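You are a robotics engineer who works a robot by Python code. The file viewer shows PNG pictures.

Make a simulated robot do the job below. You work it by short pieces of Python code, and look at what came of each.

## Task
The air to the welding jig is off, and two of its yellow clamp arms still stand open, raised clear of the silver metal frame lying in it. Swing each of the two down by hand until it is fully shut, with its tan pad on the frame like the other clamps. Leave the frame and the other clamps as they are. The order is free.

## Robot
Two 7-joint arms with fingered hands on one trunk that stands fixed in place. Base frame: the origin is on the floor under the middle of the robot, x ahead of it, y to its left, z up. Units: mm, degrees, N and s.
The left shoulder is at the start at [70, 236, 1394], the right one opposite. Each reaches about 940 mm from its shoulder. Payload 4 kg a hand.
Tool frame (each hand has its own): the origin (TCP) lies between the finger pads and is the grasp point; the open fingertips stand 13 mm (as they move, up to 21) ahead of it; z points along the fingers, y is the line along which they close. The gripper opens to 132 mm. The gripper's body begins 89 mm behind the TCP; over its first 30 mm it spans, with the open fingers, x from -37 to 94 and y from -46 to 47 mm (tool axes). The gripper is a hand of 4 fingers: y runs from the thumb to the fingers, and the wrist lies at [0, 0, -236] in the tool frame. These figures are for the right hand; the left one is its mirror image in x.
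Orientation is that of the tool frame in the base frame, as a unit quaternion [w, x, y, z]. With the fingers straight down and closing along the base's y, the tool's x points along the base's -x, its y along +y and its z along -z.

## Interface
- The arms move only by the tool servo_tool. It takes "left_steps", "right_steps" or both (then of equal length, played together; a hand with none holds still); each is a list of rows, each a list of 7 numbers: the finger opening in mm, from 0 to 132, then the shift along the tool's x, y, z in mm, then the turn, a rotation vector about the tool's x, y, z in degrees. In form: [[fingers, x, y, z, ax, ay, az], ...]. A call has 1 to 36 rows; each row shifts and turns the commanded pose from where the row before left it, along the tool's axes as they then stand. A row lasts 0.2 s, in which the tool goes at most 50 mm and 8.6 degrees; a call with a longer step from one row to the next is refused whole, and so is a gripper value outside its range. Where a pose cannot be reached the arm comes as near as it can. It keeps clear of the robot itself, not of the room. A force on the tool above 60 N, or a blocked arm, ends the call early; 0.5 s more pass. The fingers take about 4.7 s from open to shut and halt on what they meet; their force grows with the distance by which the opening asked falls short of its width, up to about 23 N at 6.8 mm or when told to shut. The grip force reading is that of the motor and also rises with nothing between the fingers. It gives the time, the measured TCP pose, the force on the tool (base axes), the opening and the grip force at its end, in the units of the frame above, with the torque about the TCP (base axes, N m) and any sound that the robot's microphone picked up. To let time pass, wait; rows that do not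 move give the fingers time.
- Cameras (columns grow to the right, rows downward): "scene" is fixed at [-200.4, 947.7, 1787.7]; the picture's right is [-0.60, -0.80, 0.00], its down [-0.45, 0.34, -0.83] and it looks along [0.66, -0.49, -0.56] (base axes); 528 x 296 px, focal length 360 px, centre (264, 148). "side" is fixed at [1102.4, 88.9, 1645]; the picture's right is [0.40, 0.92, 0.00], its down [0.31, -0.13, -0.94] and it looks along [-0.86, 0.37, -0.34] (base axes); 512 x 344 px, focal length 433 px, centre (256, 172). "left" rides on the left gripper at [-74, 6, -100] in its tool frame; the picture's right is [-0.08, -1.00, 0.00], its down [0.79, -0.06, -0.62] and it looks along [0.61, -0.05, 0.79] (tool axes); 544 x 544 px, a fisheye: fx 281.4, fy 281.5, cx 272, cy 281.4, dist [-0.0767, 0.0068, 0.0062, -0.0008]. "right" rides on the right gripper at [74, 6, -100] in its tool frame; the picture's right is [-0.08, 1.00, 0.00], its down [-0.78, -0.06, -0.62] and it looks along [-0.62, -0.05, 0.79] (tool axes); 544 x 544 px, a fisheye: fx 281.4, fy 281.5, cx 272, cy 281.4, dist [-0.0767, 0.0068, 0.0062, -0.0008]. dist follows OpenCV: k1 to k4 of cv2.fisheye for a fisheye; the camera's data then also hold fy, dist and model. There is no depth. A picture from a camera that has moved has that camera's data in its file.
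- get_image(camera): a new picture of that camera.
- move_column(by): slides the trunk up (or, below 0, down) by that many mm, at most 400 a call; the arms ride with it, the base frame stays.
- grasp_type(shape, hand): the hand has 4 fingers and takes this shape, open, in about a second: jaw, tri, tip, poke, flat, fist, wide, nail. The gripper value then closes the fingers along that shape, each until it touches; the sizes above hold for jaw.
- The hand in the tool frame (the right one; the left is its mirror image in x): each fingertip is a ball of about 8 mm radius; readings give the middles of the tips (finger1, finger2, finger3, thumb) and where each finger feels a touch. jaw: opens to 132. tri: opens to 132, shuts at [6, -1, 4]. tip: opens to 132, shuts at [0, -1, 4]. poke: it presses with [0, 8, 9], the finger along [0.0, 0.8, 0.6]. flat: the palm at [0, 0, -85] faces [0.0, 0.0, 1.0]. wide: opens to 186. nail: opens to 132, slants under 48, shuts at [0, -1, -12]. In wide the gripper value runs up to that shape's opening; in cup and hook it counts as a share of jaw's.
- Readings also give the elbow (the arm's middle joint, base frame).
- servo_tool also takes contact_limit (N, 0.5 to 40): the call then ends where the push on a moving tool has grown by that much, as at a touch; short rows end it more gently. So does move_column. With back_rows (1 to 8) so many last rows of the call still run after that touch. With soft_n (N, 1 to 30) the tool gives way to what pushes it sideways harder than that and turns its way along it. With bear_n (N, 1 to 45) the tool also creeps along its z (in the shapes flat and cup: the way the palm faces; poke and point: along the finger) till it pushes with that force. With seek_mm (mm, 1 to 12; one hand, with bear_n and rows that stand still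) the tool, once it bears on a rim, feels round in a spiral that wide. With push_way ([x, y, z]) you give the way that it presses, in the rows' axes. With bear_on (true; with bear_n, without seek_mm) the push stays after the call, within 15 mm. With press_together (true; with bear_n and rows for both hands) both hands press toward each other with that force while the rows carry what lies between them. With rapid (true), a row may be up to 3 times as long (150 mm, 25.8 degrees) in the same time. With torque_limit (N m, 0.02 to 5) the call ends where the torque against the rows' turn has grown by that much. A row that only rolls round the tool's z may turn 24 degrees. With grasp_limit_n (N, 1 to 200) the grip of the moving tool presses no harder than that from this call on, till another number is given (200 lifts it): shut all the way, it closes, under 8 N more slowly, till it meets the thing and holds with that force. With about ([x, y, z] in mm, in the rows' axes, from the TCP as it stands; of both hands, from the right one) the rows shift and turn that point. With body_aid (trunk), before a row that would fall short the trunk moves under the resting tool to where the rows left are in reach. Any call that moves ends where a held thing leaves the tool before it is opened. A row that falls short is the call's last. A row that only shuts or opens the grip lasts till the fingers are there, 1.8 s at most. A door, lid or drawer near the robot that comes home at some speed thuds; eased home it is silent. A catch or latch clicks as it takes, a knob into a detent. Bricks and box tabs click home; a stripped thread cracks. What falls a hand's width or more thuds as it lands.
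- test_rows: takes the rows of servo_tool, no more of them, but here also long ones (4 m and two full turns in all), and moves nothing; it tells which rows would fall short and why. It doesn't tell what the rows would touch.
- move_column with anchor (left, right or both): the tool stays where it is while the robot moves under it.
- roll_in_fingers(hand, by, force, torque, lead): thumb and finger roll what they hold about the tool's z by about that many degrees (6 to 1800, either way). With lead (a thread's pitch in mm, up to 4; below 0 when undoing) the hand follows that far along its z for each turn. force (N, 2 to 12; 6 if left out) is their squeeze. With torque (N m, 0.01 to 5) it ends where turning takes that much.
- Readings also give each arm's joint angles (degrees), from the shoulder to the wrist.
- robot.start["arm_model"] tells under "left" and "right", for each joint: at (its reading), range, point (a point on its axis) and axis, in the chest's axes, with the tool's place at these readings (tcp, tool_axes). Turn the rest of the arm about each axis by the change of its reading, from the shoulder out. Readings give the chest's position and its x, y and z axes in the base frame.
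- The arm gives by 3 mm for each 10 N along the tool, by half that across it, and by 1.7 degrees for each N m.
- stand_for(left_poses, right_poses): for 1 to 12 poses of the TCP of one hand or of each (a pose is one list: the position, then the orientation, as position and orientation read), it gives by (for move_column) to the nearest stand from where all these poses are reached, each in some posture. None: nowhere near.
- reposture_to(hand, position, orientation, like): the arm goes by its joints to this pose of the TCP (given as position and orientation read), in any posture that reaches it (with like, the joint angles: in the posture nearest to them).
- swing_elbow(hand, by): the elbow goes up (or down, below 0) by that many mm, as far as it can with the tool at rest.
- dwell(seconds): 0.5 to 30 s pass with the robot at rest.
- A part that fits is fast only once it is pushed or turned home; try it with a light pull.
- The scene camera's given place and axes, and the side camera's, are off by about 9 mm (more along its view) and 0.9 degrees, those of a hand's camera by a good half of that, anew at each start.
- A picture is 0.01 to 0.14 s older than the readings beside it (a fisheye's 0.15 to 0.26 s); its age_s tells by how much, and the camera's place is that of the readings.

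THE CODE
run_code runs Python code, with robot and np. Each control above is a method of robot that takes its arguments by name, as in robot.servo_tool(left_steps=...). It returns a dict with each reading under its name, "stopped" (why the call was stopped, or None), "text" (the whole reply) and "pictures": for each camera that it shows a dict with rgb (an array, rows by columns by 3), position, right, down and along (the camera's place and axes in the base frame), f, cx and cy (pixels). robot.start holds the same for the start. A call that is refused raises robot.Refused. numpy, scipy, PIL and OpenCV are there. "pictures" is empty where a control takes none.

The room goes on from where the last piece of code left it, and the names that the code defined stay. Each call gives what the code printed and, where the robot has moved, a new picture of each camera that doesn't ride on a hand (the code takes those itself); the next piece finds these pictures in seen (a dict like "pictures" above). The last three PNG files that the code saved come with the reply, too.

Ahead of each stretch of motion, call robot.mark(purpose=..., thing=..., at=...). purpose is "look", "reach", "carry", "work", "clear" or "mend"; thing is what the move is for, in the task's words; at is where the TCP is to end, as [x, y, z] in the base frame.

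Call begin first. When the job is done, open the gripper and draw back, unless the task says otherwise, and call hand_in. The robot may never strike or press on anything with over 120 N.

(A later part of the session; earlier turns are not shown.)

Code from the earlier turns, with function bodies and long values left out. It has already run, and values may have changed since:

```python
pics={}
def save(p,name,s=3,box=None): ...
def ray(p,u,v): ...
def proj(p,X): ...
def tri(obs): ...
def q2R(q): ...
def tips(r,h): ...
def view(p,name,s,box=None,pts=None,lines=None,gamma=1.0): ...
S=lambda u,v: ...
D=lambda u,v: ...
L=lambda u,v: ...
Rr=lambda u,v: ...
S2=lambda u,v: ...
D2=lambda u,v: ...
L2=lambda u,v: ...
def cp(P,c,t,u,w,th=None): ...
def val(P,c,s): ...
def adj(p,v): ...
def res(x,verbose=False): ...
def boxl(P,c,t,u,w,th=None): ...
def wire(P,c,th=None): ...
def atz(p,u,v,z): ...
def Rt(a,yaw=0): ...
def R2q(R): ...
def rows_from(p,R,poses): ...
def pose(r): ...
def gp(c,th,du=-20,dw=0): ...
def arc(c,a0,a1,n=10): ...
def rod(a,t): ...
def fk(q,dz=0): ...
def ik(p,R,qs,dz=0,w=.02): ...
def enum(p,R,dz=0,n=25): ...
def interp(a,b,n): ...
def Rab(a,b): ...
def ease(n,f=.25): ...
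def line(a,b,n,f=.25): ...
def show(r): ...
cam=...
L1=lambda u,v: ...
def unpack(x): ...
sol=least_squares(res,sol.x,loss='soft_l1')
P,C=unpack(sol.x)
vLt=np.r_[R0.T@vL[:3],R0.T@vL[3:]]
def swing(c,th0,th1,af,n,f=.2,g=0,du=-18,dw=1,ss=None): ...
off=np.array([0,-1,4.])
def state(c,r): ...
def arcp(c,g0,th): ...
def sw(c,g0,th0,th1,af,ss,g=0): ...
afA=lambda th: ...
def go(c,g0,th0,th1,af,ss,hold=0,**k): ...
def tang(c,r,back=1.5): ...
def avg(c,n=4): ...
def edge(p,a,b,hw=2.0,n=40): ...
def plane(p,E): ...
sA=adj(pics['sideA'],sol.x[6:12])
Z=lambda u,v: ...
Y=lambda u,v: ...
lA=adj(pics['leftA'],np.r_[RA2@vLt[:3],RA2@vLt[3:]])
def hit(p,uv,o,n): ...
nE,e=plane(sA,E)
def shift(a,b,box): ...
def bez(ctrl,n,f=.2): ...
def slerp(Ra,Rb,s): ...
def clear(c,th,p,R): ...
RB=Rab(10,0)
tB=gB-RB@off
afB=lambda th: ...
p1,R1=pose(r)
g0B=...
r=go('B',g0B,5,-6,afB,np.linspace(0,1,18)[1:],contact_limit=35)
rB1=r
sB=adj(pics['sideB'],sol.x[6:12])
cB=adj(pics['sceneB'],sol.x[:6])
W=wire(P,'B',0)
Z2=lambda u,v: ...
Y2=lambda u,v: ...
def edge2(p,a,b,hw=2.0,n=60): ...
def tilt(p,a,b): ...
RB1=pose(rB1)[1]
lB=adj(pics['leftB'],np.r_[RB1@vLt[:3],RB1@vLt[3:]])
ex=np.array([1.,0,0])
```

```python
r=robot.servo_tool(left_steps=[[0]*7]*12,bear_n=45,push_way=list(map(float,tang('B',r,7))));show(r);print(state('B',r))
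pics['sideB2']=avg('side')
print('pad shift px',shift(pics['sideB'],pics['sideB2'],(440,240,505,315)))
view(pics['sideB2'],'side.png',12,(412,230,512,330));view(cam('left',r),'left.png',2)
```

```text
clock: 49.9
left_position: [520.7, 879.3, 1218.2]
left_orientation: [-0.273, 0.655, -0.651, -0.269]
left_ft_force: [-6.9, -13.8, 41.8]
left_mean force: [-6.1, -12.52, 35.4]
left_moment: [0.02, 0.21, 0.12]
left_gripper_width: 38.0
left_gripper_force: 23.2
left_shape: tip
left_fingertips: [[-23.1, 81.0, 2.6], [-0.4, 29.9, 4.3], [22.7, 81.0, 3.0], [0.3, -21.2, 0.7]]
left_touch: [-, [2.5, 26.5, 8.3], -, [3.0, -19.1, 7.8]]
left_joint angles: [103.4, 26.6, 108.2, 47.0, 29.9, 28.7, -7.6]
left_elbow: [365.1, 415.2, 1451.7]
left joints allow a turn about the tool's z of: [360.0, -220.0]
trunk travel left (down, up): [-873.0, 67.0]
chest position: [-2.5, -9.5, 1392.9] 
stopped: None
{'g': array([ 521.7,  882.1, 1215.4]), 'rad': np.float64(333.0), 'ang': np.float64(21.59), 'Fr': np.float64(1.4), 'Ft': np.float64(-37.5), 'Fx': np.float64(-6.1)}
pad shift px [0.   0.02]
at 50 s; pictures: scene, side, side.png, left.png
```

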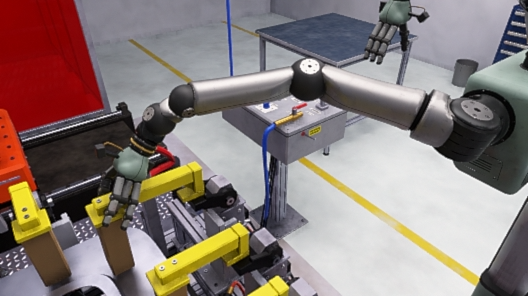

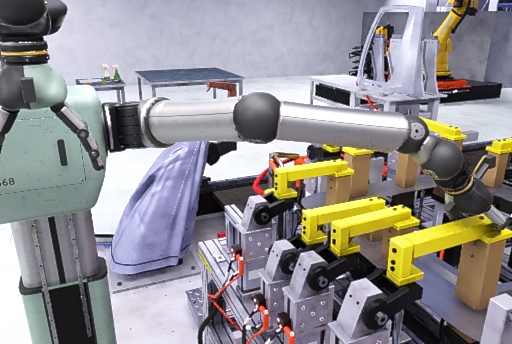

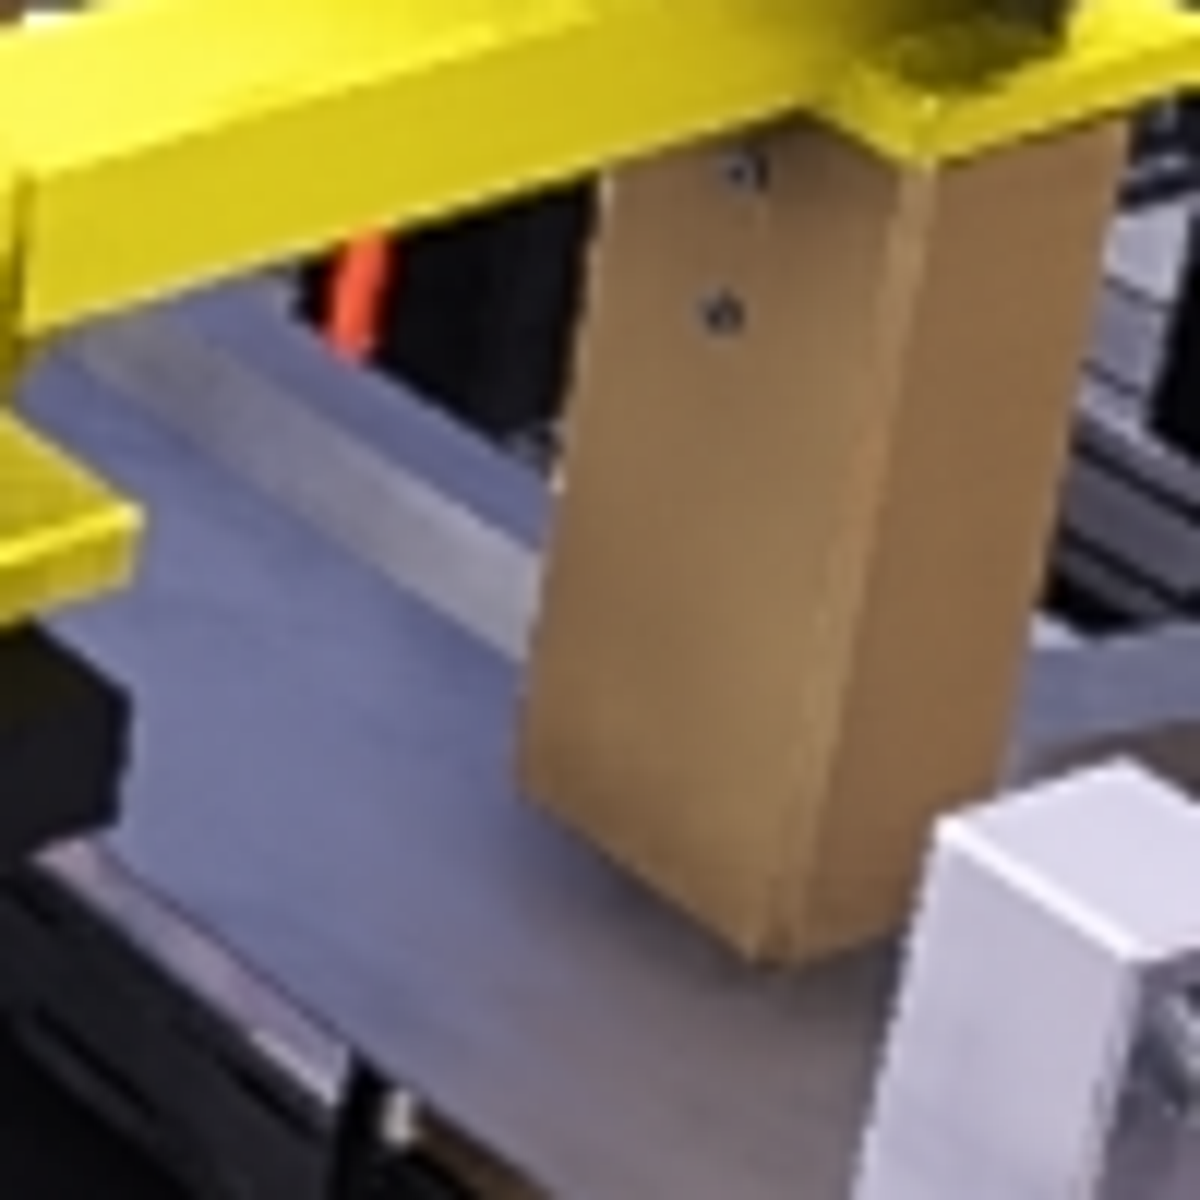

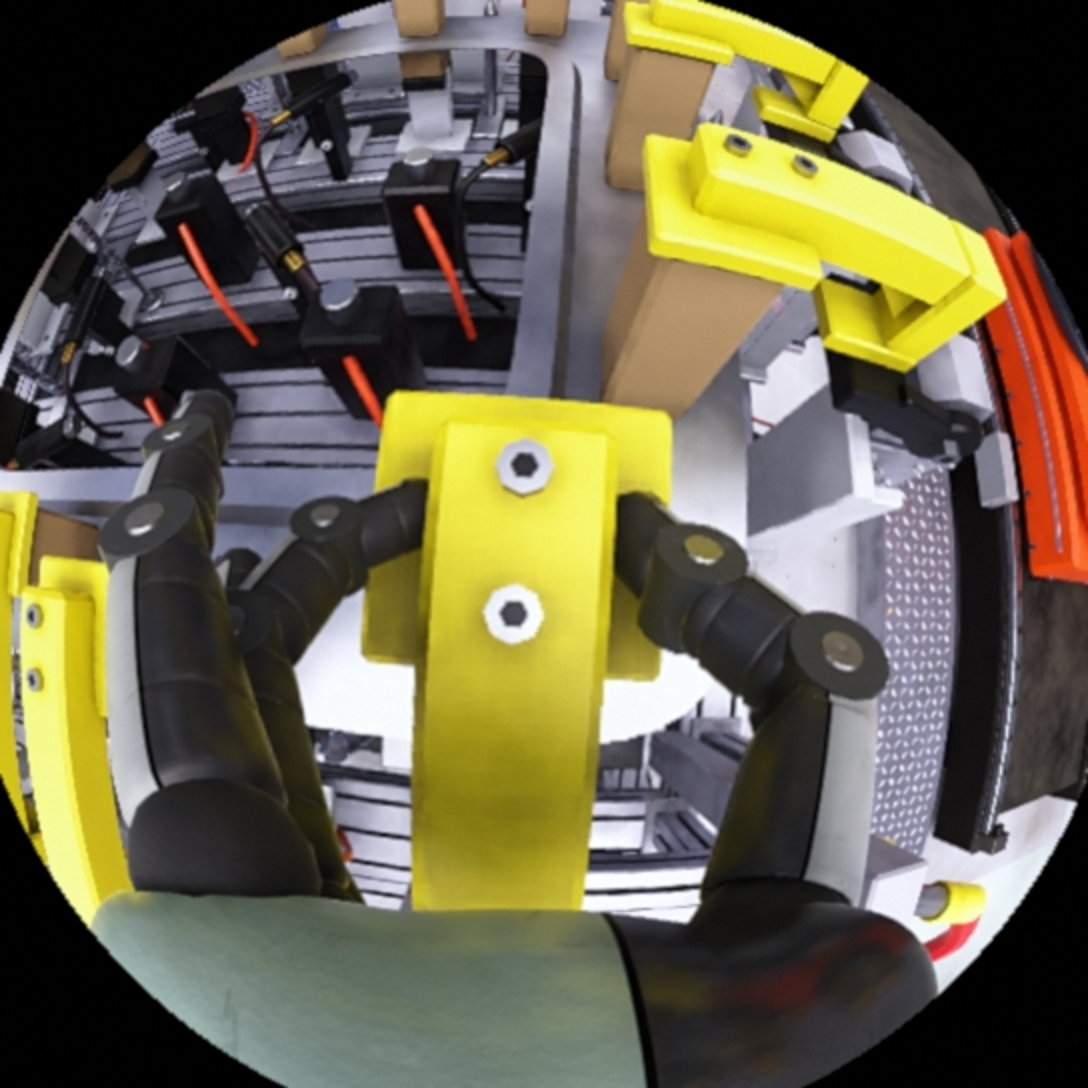

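```python
pc,Rc=pose(r);end=np.array([440,700,1400.]);Rend=Rab(28,0)
robot.mark(purpose='clear',thing='far yellow clamp arm, now shut',at=list(map(float,end)))
un=-tang('B',r,7)*23+Rc.T@np.array([-2.5,0,0])
r=robot.servo_tool(left_steps=[[0]+list(map(float,un*k))+[0,0,0] for k in (.3,.4,.3)]+[[54,0,0,0,0,0,0]]*2);show(r)
if r['left_gripper_width']>46:
    pc,Rc=pose(r)
    pts,ss=bez([pc,pc+[0,-25,110],end],14,.3)
    r=robot.servo_tool(left_steps=rows_from(pc,Rc,[(60 if i<3 else 132,p,slerp(Rc,Rend,s)) for i,(p,s) in enumerate(zip(pts,ss))]));show(r)
pics['sideE']=avg('side');pics['sceneE']=avg('scene');pics['leftE']=avg('left')
print('B shift',shift(pics['sideB'],pics['sideE'],(440,245,505,315)),'A shift',shift(pics['sceneA3'],pics['sceneE'],(165,235,250,296)),'frame',shift(pics['scene'],pics['sceneE'],(20,275,125,296)))
view(pics['sideE'],'side.png',3);view(pics['sceneE'],'scene.png',3);view(pics['leftE'],'left.png',2.5)
```

```text
clock: 52.4
left_position: [522.9, 884.8, 1218.9]
left_orientation: [-0.267, 0.655, -0.655, -0.266]
left_ft_force: [4.2, -1.3, 12.1]
left_mean force: [3.97, -0.61, 11.65]
left_moment: [0.06, 0.38, -0.05]
left_gripper_width: 55.9
left_gripper_force: 0.1
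left_shape: tip
left_fingertips: [[-23.6, 102.0, -11.8], [0.2, 37.9, 5.1], [22.5, 102.1, -12.0], [0.7, -36.8, 4.7]]
left_touch: [-, [4.7, 36.8, 14.4], -, -]
left_joint angles: [104.9, 25.7, 106.8, 49.0, 31.3, 28.0, -8.1]
left_elbow: [361.1, 410.7, 1460.6]
left joints allow a turn about the tool's z of: [360.0, -220.0]
trunk travel left (down, up): [-873.0, 67.0]
chest position: [4.6, 0.1, 1391.9] 
stopped: None
clock: 55.7
left_position: [435.8, 703.4, 1393.7]
left_orientation: [0.171, -0.686, 0.687, 0.167]
left_ft_force: [0.6, -0.7, -0.6]
left_moment: [-0.05, 0.0, 0.01]
left_gripper_width: 132.3
left_gripper_force: 0.1
left_shape: tip
left_fingertips: [[-23.6, 102.0, -11.8], [-0.1, 74.0, 6.3], [22.5, 102.1, -12.0], [-0.2, -76.3, 4.1]]
left_joint angles: [132.1, 1.2, 93.4, 83.3, 54.8, 39.3, -17.2]
left_elbow: [327.9, 273.6, 1626.5]
left joints allow a turn about the tool's z of: [170.0, -240.0]
trunk travel left (down, up): [-873.0, 67.0]
chest position: [4.1, 2.6, 1393.4] 
stopped: None
B shift [0.02 0.02] A shift [0.04 0.06] frame [-0.04  0.09]
at 56 s; pictures: scene, side, side.png, scene.png, left.png
```

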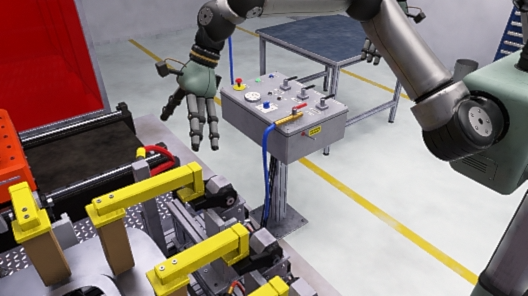

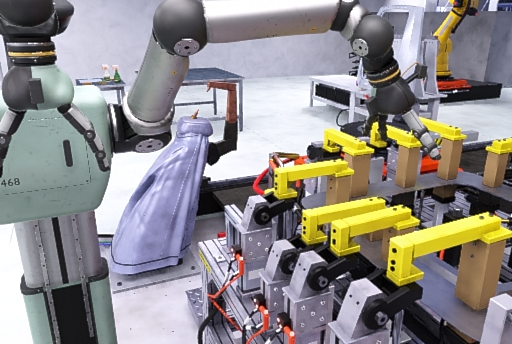

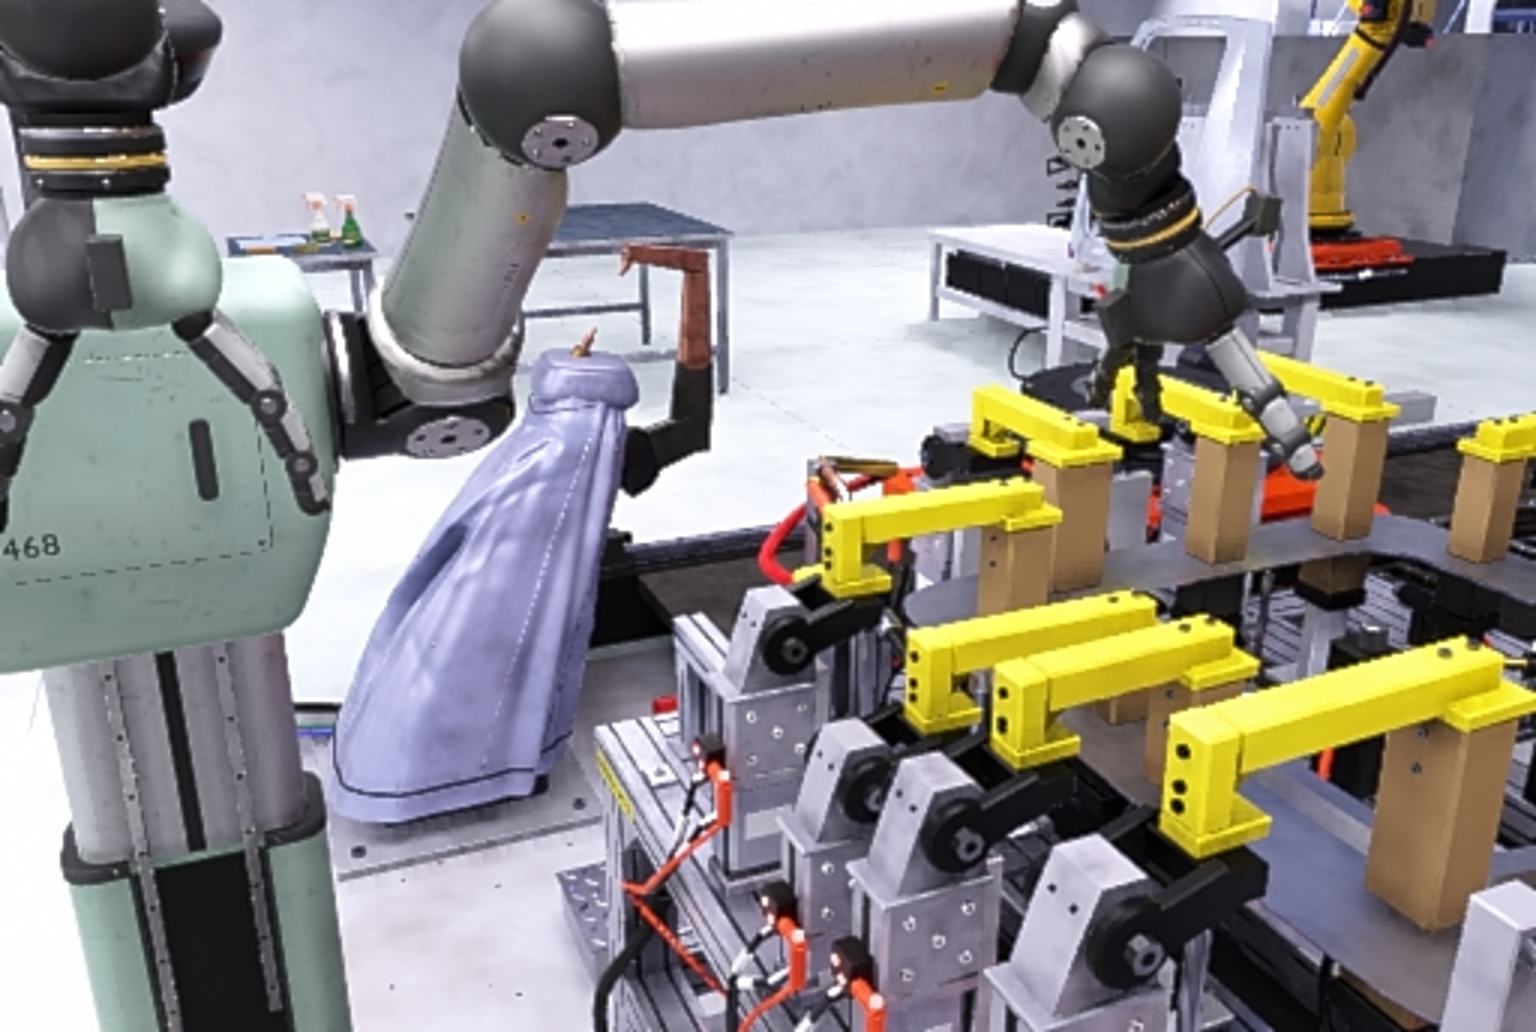

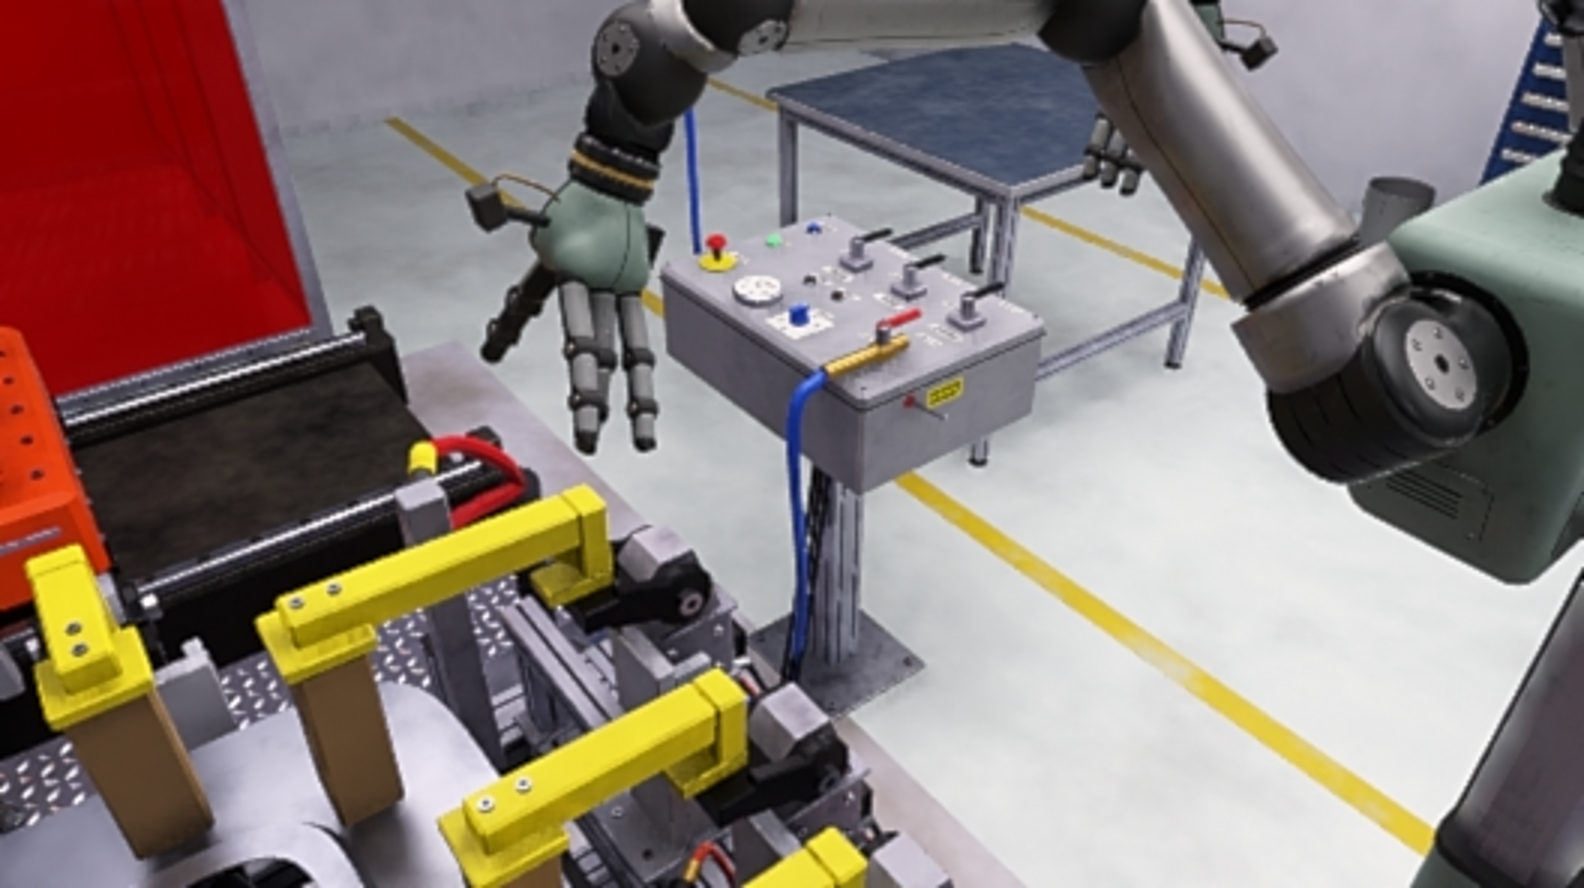

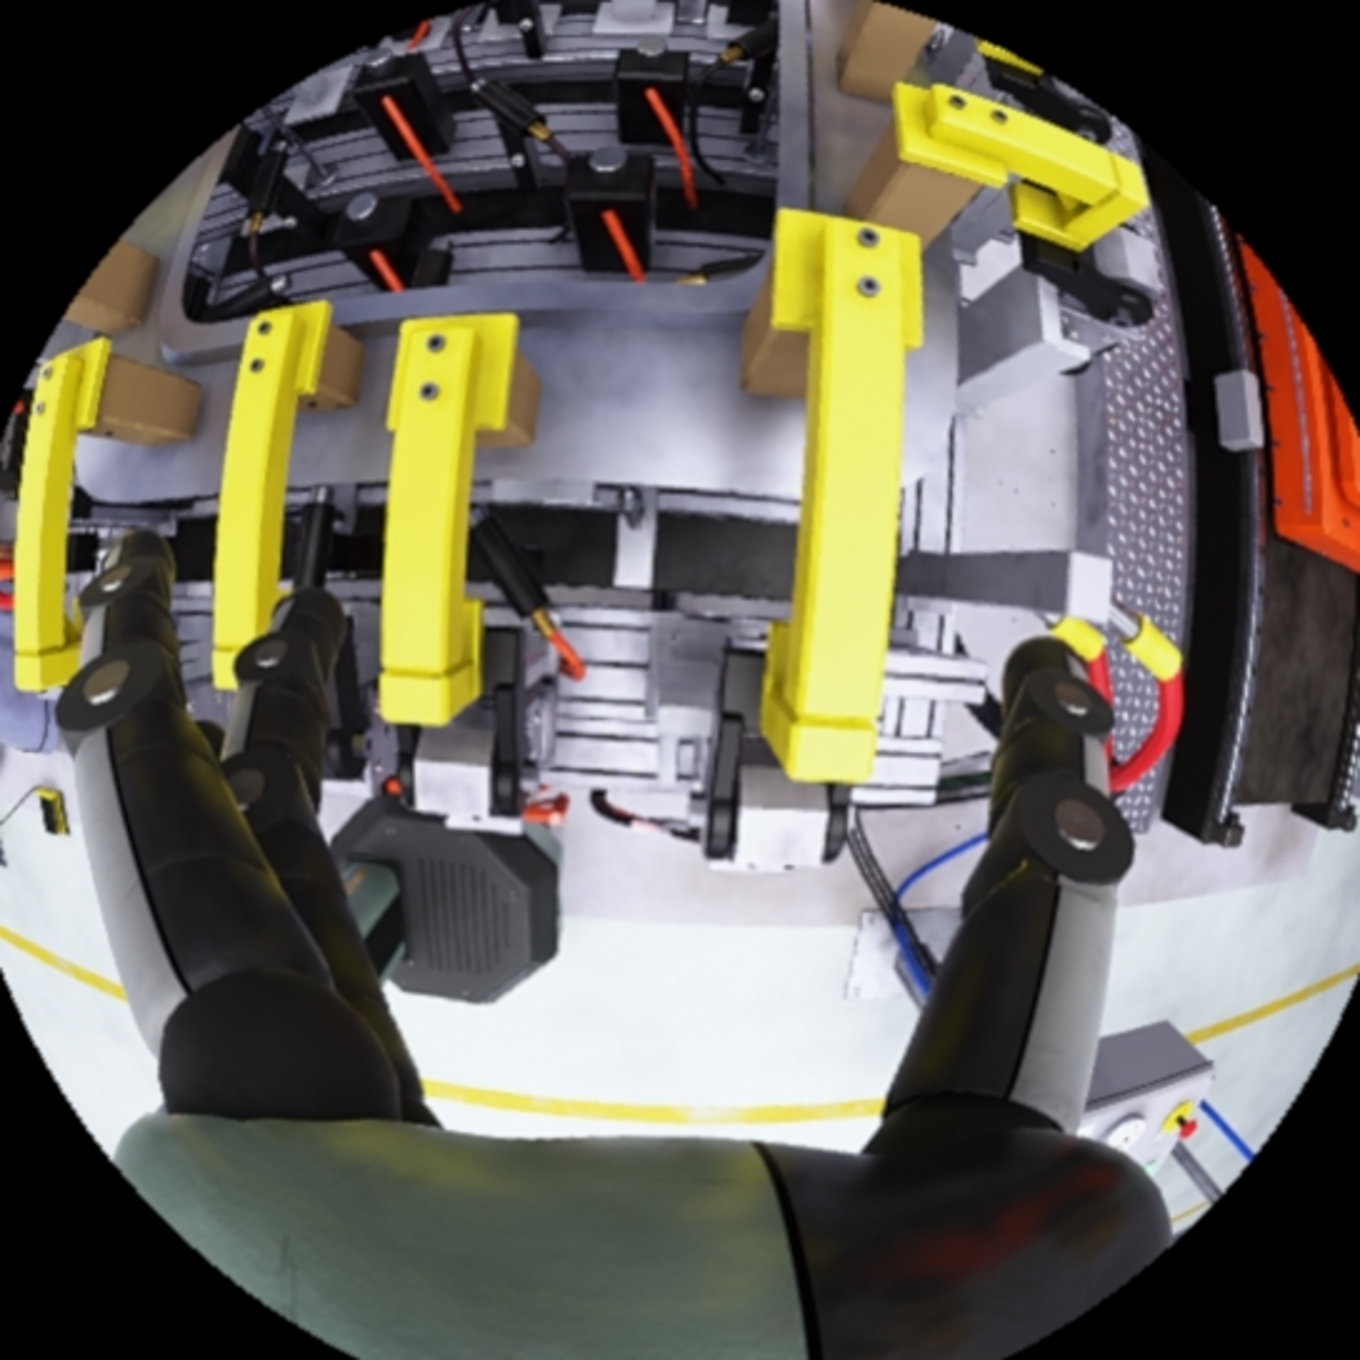

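```python
RE=pose(r)[1];lE=adj(pics['leftE'],np.r_[RE@vLt[:3],RE@vLt[3:]]);sE=adj(pics['sideE'],sol.x[6:12]);cE=adj(pics['sceneE'],sol.x[:6])
e=lambda u,v:(lE,u/2.5,v/2.5)
print('N pad',tri([e(356,406),(sA,*Z(745,678))]))
print('A pad',tri([e(533,445),(sA,*Z(1040,1000))]))
print('B pad',tri([e(742,392),(sB,*Z2(1160,910))]),tri([e(742,392),(cB,*Y2(629,818))]))
print('frame edge',[hit(lE,uv,sA['position'],nE).tolist() for uv in edge2(lE,(500/2.5,478/2.5),(780/2.5,497/2.5),n=12)[::3]])
view(lE,'left.png',6,(20,90,260,230));view(lE,'left2.png',6,(200,50,420,230));view(cE,'scene.png',10,(20,210,170,296))
```

```text
N pad (array([ 181.9,  849.6, 1002.7]), [2.7, 2.7])
A pad (array([ 336.7,  810.4, 1009.8]), [2.0, 2.0])
B pad (array([ 486.2,  860.8, 1008.2]), [0.6, 0.6]) (array([ 485.8,  860.2, 1010.5]), [0.5, 0.5])
frame edge [[309.2, 784.1, 995.6], [368.2, 784.6, 994.3], [425.6, 783.7, 994.3], [482.5, 782.3, 994.8]]
at 56 s; pictures: left.png, left2.png, scene.png
```

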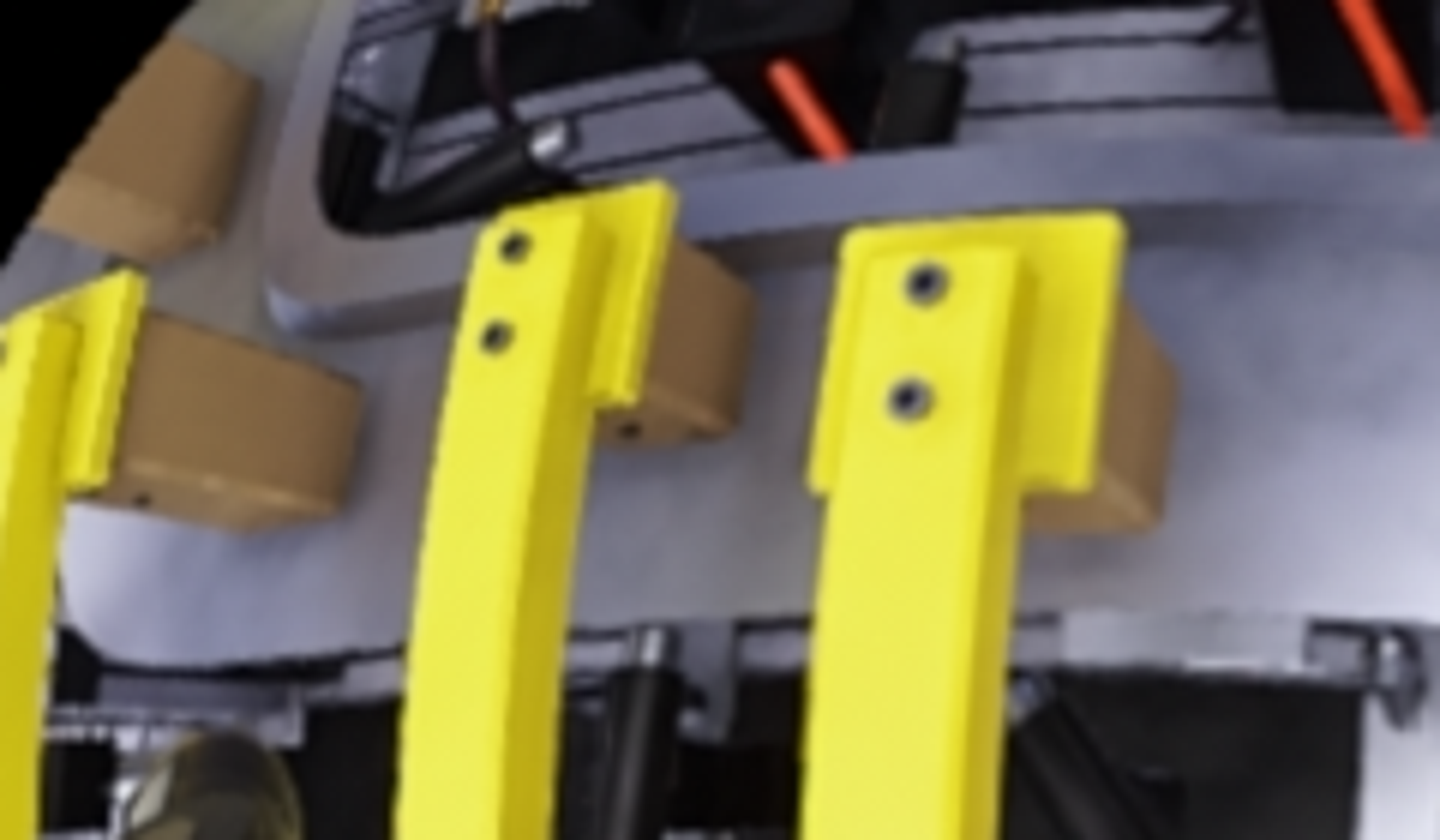

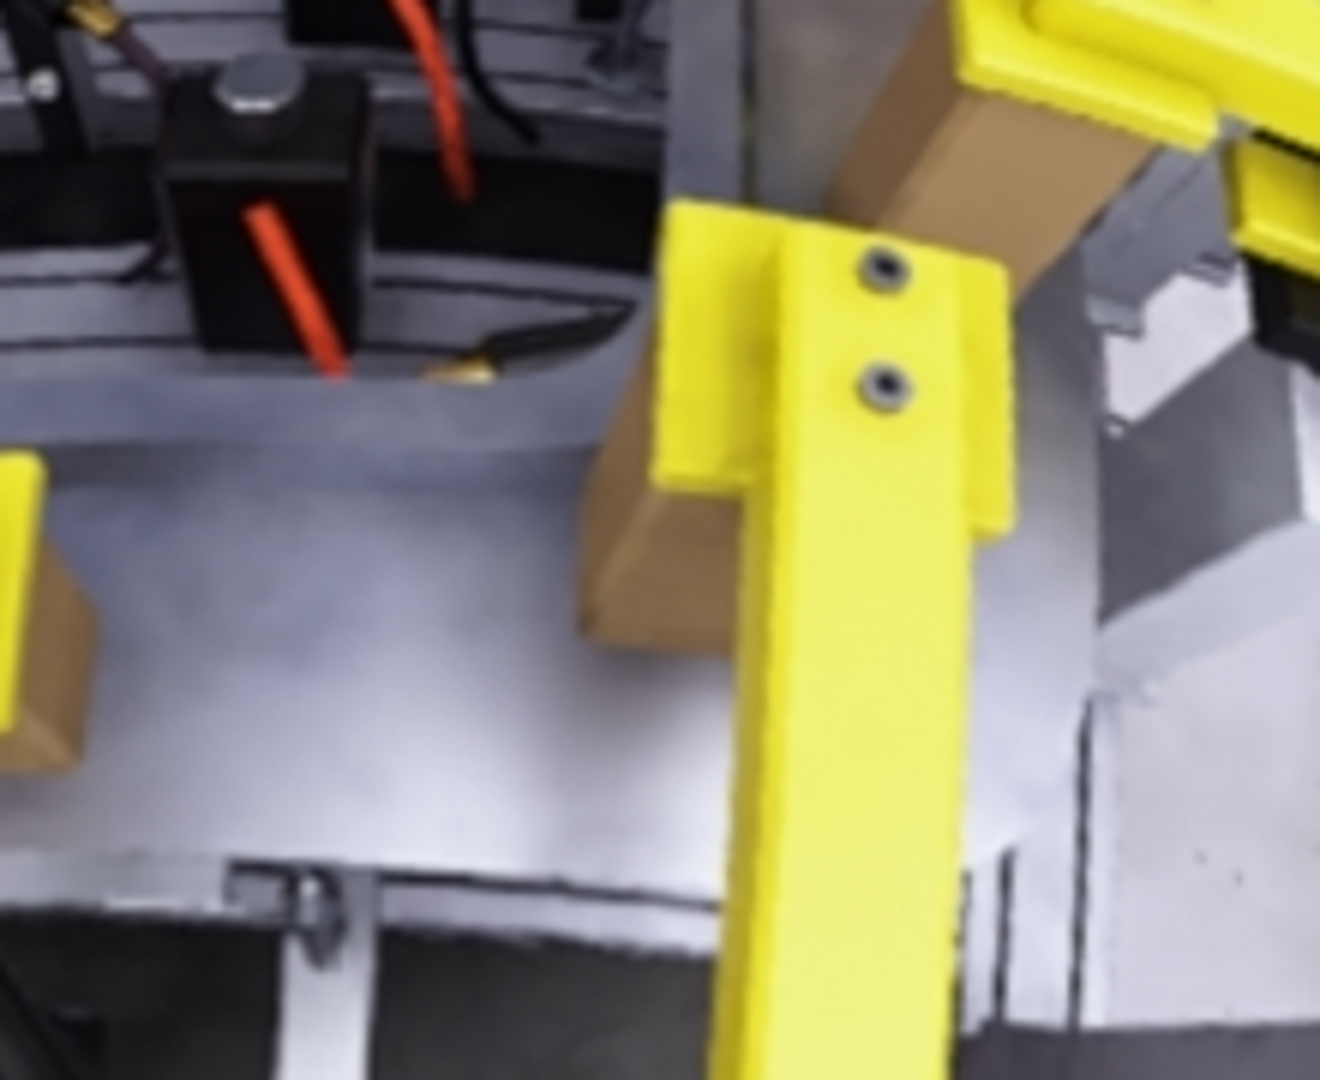

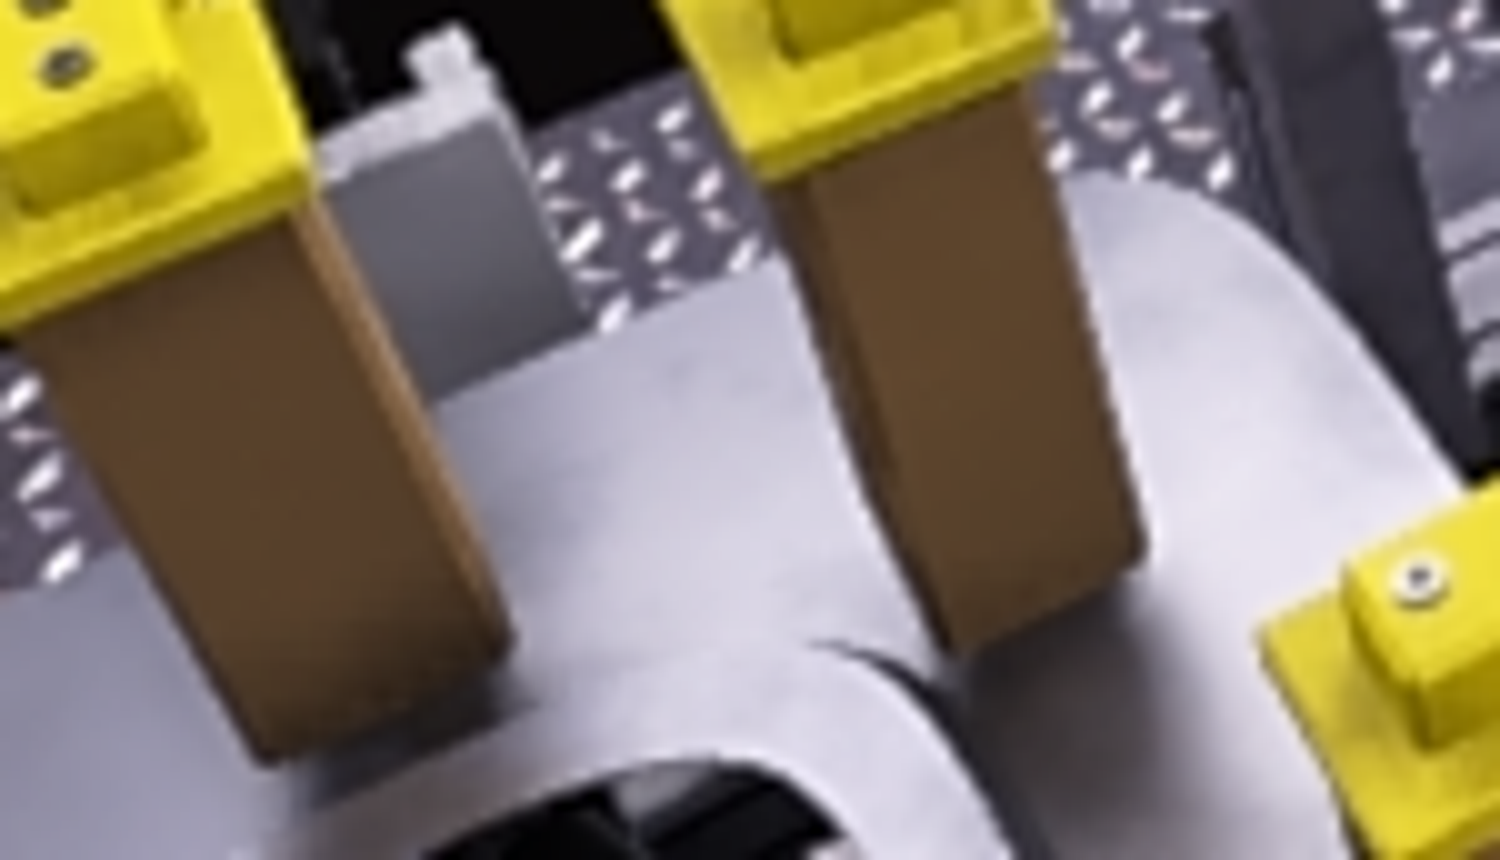

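```python
Z3=lambda u,v:(340+u/12,200+v/12)
for name,(a,b),pl in [('lip top outer',(Z3(900,590),Z3(1420,930)),[(560,406),(800,407),(1100,462)]),('lip base',(Z3(900,690),Z3(1420,1052)),[(600,443),(800,445),(1000,478)]),('lip inner',(Z3(620,315),Z3(1300,750)),[(700,333),(900,345),(1100,383)])]:
    n,er=plane(C['side'],edge2(C['side'],a,b))
    out=[]
    for u,v in pl:
        E=edge(lA,(u/3-3,v/3),(u/3+3,v/3),n=5,hw=2.5).mean(0);out.append(hit(lA,E,C['side']['position'],n).tolist())
    print(name,round(er,2),round(n[0],4),out)
view(sE,'side.png',9,(230,150,400,330),gamma=.6);view(sE,'side2.png',9,(330,230,512,344),gamma=.55);view(cE,'scene.png',10,(150,150,300,296),gamma=.55)
```

```text
lip top outer 0.09 0.0005 [[214.1, 920.4, 1014.6], [293.5, 920.3, 1014.6], [390.2, 917.6, 1016.5]]
lip base 0.12 0.0001 [[224.1, 910.0, 996.3], [293.5, 910.2, 996.1], [361.0, 909.7, 996.4]]
lip inner 0.53 0.0068 [[259.2, 945.4, 1016.7], [322.9, 944.9, 1017.6], [388.4, 945.0, 1018.1]]
at 56 s; pictures: side.png, side2.png, scene.png
```

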